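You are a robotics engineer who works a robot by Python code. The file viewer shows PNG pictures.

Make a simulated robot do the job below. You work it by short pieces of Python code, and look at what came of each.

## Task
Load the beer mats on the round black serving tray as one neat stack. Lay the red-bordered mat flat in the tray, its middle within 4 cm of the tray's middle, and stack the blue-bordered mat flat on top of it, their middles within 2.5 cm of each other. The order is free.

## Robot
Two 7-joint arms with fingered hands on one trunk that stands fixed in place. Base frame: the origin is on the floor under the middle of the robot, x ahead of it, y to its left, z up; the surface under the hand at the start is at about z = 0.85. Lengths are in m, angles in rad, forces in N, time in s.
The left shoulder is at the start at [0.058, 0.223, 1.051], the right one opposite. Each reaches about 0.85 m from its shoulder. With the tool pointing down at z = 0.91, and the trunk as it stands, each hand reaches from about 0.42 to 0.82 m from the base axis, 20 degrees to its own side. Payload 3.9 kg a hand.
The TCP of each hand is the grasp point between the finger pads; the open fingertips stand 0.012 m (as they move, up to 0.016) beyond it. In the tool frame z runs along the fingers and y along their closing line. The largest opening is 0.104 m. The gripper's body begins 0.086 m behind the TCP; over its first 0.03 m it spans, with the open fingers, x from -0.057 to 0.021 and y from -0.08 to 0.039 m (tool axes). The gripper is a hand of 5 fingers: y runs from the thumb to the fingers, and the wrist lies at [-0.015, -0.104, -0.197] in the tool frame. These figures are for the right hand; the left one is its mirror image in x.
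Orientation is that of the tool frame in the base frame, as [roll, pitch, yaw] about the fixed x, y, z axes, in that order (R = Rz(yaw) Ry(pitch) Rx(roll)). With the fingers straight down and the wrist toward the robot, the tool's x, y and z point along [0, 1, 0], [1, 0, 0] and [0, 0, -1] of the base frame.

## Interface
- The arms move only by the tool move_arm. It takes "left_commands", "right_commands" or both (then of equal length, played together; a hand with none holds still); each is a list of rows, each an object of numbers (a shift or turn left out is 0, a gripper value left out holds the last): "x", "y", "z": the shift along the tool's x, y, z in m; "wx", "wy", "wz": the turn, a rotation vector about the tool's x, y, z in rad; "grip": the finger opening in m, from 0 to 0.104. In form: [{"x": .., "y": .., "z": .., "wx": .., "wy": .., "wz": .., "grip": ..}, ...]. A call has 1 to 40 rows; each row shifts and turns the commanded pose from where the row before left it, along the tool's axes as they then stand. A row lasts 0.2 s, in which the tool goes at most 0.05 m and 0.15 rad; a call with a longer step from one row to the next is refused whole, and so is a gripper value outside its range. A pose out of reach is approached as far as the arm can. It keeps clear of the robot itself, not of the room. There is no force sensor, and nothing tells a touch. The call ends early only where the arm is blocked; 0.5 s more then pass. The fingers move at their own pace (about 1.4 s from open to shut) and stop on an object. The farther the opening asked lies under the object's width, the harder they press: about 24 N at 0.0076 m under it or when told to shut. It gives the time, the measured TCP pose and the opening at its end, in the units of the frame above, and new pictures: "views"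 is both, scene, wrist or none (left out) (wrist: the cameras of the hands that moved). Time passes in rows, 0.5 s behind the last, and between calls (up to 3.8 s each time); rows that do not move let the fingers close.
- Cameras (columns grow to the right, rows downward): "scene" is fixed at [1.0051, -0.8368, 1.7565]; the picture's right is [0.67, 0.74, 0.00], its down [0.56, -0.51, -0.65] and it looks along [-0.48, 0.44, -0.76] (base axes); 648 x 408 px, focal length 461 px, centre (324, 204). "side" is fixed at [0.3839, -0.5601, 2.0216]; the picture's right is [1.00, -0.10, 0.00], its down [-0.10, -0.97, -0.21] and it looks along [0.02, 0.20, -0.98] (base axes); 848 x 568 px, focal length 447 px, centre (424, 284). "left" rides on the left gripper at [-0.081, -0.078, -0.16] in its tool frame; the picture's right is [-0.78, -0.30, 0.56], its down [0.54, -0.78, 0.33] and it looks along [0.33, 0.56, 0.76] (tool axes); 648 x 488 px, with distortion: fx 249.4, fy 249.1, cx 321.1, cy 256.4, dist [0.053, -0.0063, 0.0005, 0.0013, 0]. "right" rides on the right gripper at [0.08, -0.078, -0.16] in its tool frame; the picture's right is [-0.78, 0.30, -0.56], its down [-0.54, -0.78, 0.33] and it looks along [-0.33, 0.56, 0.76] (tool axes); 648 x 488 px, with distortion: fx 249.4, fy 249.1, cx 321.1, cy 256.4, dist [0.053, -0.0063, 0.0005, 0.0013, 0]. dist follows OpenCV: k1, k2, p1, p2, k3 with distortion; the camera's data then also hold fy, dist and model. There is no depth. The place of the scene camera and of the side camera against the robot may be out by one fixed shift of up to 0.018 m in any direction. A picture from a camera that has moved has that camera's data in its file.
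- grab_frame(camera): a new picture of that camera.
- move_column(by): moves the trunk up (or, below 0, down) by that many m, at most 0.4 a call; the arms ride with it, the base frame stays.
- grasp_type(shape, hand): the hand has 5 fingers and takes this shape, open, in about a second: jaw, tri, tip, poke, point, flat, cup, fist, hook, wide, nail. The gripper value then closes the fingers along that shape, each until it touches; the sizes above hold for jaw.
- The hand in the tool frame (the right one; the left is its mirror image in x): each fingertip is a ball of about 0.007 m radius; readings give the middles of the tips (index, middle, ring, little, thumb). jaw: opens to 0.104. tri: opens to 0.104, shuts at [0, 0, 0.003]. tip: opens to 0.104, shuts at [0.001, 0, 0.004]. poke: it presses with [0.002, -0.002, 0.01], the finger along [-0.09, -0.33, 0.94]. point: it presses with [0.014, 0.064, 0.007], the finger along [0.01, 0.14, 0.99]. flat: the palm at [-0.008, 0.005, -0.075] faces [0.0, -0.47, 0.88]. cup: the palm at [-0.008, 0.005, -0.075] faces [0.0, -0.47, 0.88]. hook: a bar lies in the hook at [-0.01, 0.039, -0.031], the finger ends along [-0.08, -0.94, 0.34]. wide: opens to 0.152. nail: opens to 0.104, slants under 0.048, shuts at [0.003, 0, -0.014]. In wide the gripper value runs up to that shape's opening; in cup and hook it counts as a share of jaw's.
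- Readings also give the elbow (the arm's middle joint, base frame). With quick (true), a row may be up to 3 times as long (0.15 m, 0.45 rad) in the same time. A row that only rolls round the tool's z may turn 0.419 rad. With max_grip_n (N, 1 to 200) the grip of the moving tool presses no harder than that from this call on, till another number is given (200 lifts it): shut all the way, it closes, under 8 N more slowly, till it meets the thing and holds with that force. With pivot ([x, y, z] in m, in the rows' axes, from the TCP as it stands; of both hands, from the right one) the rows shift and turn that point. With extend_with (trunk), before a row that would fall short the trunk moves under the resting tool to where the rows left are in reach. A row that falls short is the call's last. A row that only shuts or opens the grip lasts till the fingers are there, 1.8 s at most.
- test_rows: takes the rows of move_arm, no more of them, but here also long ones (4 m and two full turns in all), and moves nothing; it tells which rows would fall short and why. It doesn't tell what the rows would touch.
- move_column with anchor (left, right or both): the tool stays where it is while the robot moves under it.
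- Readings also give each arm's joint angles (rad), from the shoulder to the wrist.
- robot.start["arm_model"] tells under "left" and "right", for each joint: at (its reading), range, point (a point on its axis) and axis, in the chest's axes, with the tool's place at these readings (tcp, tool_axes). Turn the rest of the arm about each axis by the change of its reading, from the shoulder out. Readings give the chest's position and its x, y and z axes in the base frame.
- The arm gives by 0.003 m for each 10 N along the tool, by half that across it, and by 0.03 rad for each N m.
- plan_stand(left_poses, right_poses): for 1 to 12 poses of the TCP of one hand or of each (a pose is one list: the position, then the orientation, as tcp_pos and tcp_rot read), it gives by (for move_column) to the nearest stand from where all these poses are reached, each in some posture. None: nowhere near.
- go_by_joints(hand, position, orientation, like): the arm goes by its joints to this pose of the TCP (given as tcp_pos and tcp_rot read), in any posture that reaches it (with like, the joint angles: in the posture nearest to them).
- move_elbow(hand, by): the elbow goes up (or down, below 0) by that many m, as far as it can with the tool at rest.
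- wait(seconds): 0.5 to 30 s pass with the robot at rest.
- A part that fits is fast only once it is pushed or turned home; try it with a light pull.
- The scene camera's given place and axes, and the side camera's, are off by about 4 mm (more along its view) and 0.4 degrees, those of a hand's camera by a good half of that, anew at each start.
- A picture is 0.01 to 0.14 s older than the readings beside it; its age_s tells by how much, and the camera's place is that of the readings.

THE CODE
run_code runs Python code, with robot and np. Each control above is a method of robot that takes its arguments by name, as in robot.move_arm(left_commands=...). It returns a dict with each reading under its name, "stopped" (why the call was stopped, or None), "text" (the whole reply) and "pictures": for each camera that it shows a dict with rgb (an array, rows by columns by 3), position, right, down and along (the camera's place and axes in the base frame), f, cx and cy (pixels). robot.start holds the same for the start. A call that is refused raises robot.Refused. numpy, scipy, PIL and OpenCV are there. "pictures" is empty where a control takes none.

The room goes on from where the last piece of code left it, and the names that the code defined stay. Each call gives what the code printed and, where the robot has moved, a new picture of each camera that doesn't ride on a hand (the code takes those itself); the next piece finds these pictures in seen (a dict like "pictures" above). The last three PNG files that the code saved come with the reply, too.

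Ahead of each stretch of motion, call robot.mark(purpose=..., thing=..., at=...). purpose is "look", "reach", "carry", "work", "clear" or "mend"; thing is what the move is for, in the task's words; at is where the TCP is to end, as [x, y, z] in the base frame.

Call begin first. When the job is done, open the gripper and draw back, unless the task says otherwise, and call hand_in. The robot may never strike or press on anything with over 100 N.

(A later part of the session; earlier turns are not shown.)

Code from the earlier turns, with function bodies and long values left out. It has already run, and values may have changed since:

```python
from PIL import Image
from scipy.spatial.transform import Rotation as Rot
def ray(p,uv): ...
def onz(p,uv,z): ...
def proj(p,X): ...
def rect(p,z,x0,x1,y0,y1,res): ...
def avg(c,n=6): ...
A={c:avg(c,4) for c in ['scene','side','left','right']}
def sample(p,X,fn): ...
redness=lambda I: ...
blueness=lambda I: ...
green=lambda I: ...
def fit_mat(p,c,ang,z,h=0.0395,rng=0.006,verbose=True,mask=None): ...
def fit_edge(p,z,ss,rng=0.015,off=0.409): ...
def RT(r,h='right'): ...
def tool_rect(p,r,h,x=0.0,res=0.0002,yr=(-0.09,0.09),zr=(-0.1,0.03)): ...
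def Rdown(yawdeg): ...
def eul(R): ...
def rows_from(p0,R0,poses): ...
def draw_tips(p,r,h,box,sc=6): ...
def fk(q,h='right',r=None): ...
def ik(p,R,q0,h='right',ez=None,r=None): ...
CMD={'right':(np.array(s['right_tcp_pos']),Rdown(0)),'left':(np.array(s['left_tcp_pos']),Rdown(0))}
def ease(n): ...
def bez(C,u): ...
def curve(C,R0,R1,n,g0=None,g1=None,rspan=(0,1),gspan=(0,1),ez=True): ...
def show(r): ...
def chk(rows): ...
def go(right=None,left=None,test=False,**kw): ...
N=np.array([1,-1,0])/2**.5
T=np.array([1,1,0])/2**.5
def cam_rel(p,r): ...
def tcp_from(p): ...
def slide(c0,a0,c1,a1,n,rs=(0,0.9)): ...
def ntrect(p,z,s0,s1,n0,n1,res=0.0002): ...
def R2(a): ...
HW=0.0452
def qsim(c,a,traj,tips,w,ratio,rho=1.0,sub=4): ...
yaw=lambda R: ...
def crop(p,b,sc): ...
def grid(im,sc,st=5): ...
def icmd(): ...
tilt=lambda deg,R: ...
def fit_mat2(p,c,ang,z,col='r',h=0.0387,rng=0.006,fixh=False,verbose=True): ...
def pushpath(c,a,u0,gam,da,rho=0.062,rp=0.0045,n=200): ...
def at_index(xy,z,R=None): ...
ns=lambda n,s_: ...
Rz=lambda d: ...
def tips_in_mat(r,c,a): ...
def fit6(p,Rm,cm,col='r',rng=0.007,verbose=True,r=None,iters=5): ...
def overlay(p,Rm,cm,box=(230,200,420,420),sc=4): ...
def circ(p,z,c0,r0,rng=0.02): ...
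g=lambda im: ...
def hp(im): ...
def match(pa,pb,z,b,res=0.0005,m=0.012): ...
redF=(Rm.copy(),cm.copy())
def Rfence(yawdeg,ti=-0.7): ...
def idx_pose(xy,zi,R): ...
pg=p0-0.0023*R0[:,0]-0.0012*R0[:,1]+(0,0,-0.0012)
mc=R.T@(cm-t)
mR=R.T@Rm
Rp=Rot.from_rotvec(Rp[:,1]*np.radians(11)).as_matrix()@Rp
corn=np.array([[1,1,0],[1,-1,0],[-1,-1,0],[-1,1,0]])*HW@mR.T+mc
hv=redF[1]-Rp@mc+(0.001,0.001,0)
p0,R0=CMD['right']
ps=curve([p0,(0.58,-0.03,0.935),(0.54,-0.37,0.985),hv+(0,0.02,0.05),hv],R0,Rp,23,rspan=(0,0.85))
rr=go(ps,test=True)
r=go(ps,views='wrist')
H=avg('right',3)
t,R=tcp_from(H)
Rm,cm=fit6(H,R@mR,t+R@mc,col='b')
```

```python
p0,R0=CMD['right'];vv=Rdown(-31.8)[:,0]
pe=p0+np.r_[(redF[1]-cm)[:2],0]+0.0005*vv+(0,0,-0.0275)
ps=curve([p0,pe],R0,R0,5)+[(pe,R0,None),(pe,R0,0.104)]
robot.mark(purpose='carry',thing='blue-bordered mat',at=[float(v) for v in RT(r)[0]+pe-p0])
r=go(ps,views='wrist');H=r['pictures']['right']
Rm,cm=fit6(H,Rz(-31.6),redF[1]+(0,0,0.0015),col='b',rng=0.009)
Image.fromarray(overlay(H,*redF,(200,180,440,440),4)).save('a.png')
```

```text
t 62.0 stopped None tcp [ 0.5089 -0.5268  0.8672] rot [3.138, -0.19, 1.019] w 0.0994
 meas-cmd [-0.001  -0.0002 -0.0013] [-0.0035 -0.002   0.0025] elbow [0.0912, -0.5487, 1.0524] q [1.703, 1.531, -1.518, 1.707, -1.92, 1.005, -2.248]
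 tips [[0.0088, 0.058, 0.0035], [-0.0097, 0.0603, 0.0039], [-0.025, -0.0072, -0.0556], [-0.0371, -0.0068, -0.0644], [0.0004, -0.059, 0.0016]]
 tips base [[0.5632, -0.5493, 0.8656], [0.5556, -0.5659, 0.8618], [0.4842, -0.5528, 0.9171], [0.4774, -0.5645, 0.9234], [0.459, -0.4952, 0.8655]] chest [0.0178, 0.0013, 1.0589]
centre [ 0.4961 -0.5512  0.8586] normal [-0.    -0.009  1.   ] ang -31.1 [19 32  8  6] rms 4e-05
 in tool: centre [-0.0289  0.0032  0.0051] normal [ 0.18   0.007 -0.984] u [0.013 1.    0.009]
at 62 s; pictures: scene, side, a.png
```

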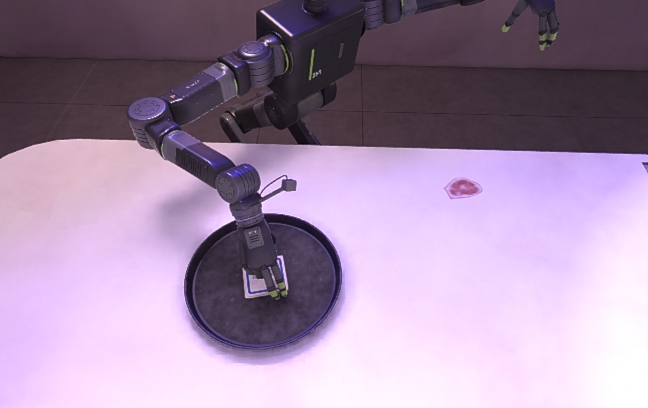

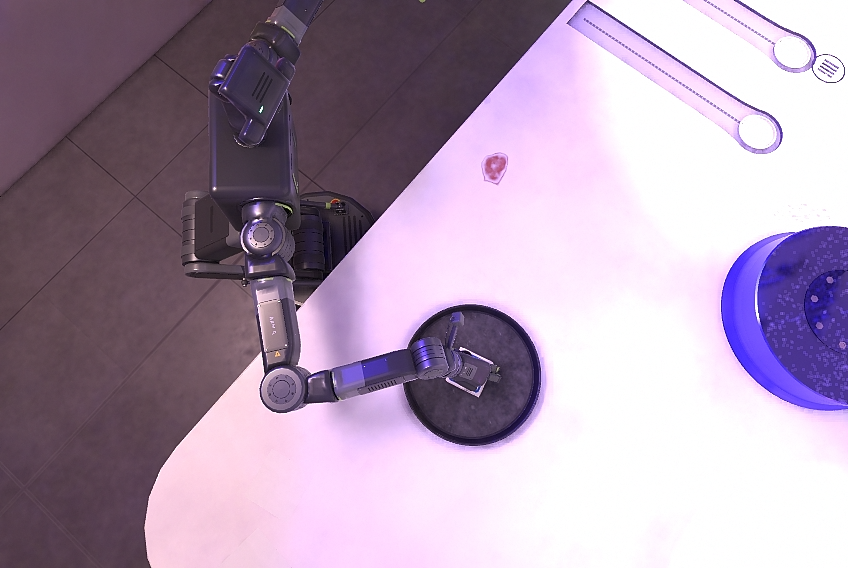

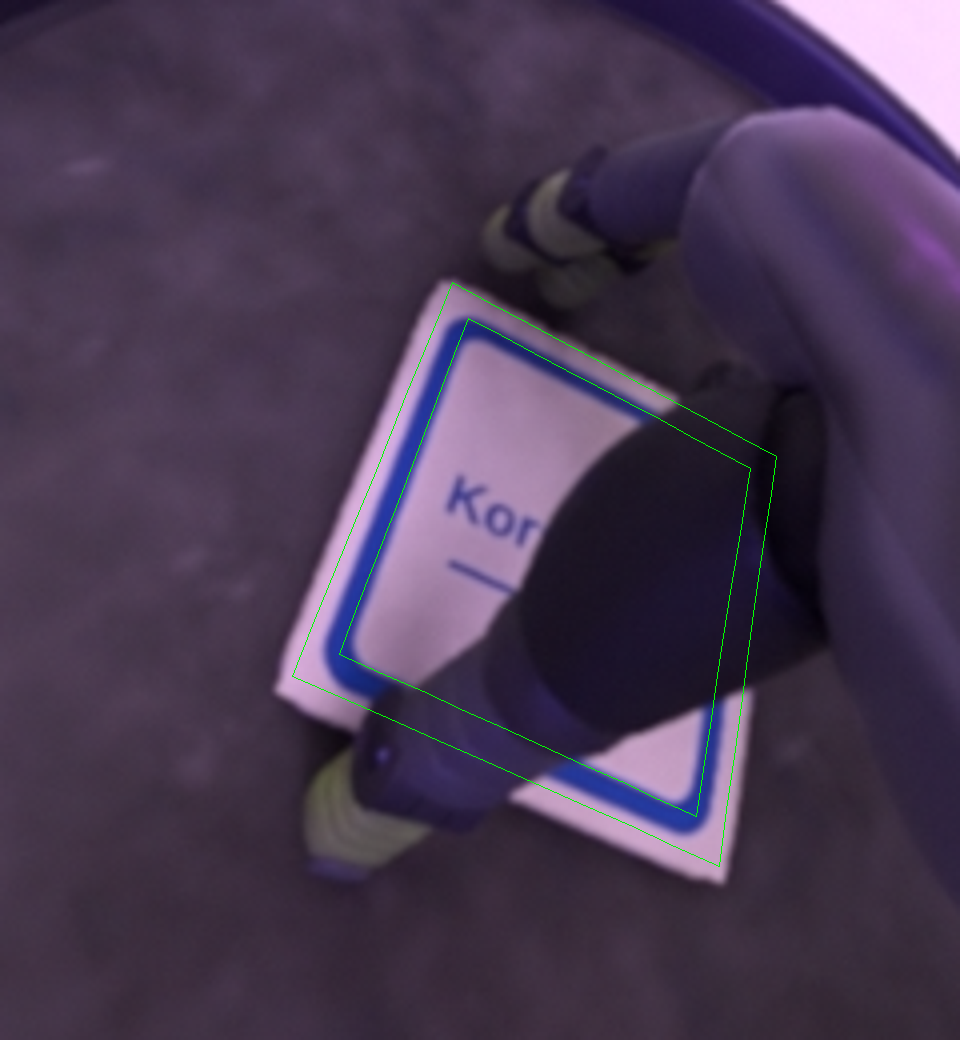

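```python
p0,R0=CMD['right'];pe=np.array([0.48,-0.40,1.03])
ps=[(p0+(0,0,0.008),R0,None)]+curve([p0+(0,0,0.008),p0+(0,0,0.11),pe],R0,Rdown(-22),8,rspan=(0.15,1))
rr=go(ps,test=True);assert 'every row is in reach' in rr['text']
robot.mark(purpose='clear',thing='blue-bordered mat',at=[float(v) for v in pe])
r=go(ps,views='wrist')
F={c_:avg(c_,4) for c_ in ('scene','side','right')}
for c_,o_ in (('side',(0.004,-0.002)),('scene',(0.002,-0.006))):
    fit_mat2(F[c_],cm[:2]+o_,np.radians(-31),0.857,col='b',rng=0.008)
print('tray now/start',circ(F['side'],0.88,np.array([0.504,-0.56]),0.172),circ(A['side'],0.88,np.array([0.504,-0.56]),0.172))
Image.fromarray(np.hstack([rect(F[c_],0.856,0.3,0.7,-0.76,-0.36,0.0008) for c_ in ('side','scene','right')])).save('a.png')
Image.fromarray(crop(F['scene'],(225,240,305,315),12)).save('b.png')
```

```text
[(np.float64(0.036104559751801345), np.float64(0.050822674272548024))]
every row is in reach
right fingertips at the last pose, as now bent (base frame): [[0.536, -0.415, 1.025], [0.531, -0.432, 1.024], [0.463, -0.422, 1.084], [0.459, -0.433, 1.091], [0.424, -0.379, 1.026]]
t 64.6 stopped None tcp [ 0.4806 -0.3984  1.028 ] rot [-3.14, -0.002, 1.181] w 0.0994
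 meas-cmd [ 0.0006  0.0016 -0.002 ] [ 0.0025  0.0007 -0.0058] elbow [0.1619, -0.5303, 1.0867] q [2.047, 1.293, -1.346, 1.923, -1.855, 1.672, -2.21]
 tips [[0.0088, 0.058, 0.0035], [-0.0097, 0.0603, 0.0039], [-0.0258, -0.0074, -0.0558], [-0.0358, -0.0082, -0.0618], [0.0004, -0.059, 0.0016]]
 tips base [[0.5376, -0.4123, 1.0244], [0.5327, -0.4303, 1.024], [0.464, -0.4196, 1.0838], [0.4595, -0.4286, 1.0897], [0.4262, -0.3756, 1.0265]] chest [0.0203, -0.0004, 1.0575]
c [ 0.5001 -0.5538] n,s 0.7453 -0.038 ang -31.2 h 0.0391 [25 22 19 25] rms 0.00015
c [ 0.4992 -0.5614] n,s 0.75 -0.044 ang -30.7 h 0.0391 [25 25 25 25] rms 0.00015
tray now/start (array([ 0.5027, -0.5585,  0.1734]), np.float64(0.0007)) (array([ 0.5027, -0.5585,  0.1734]), np.float64(0.0005))
at 65 s; pictures: scene, side, a.png, b.png
```

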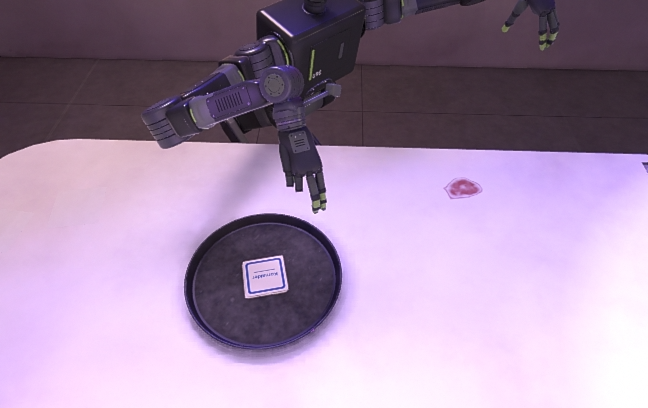

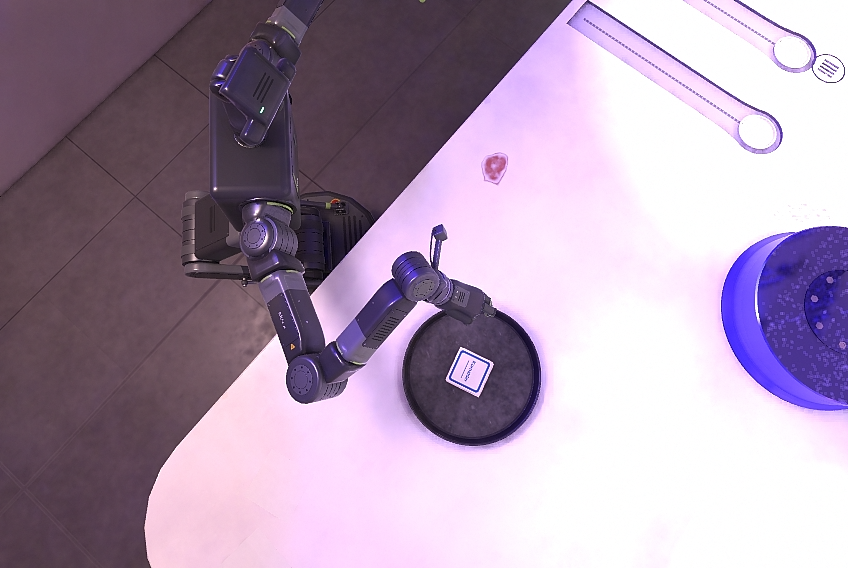

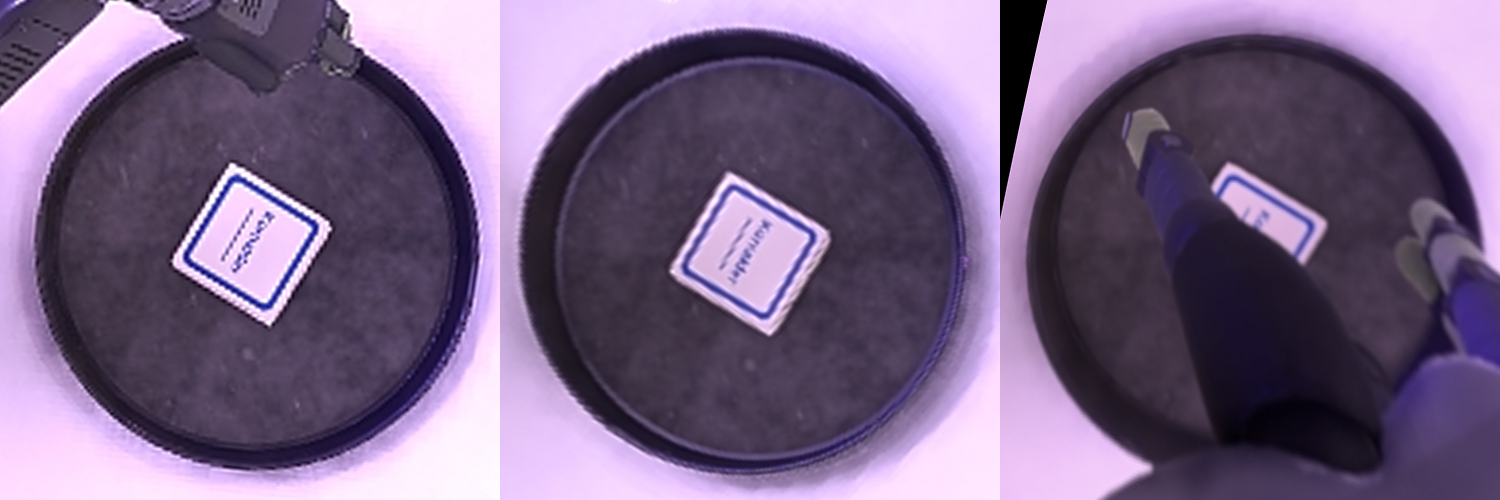

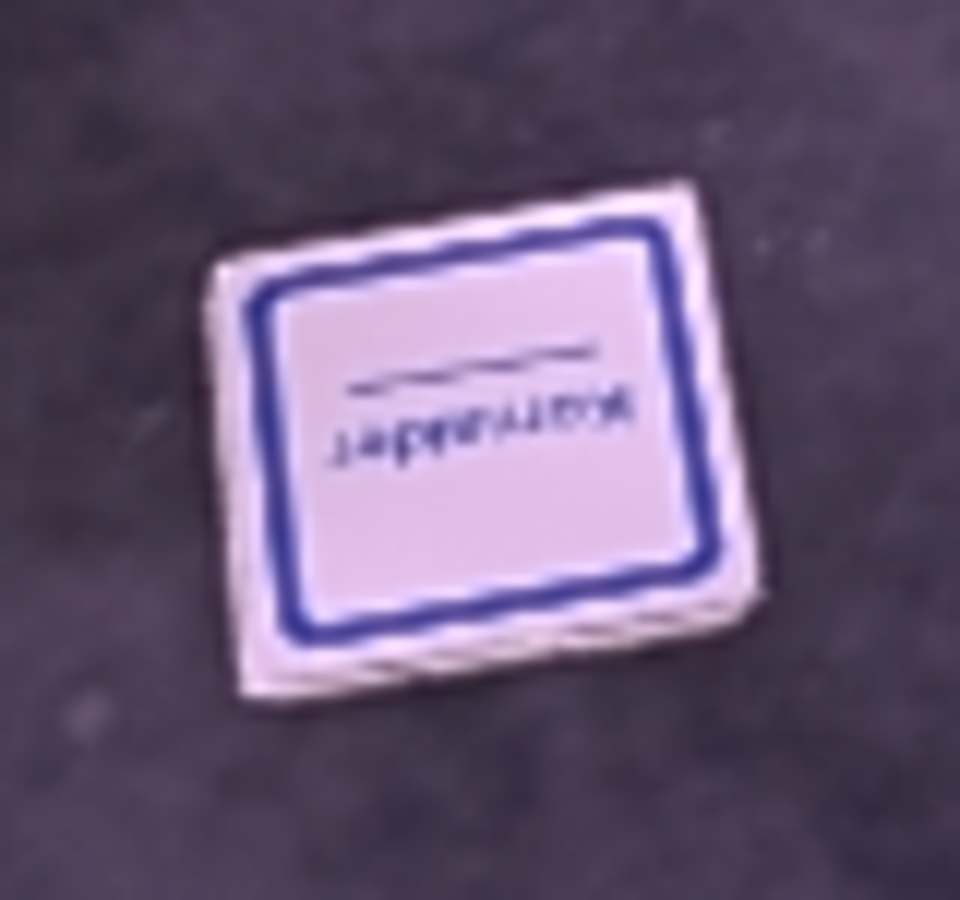

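Request:
hand_in()

```text
Handed in.
```

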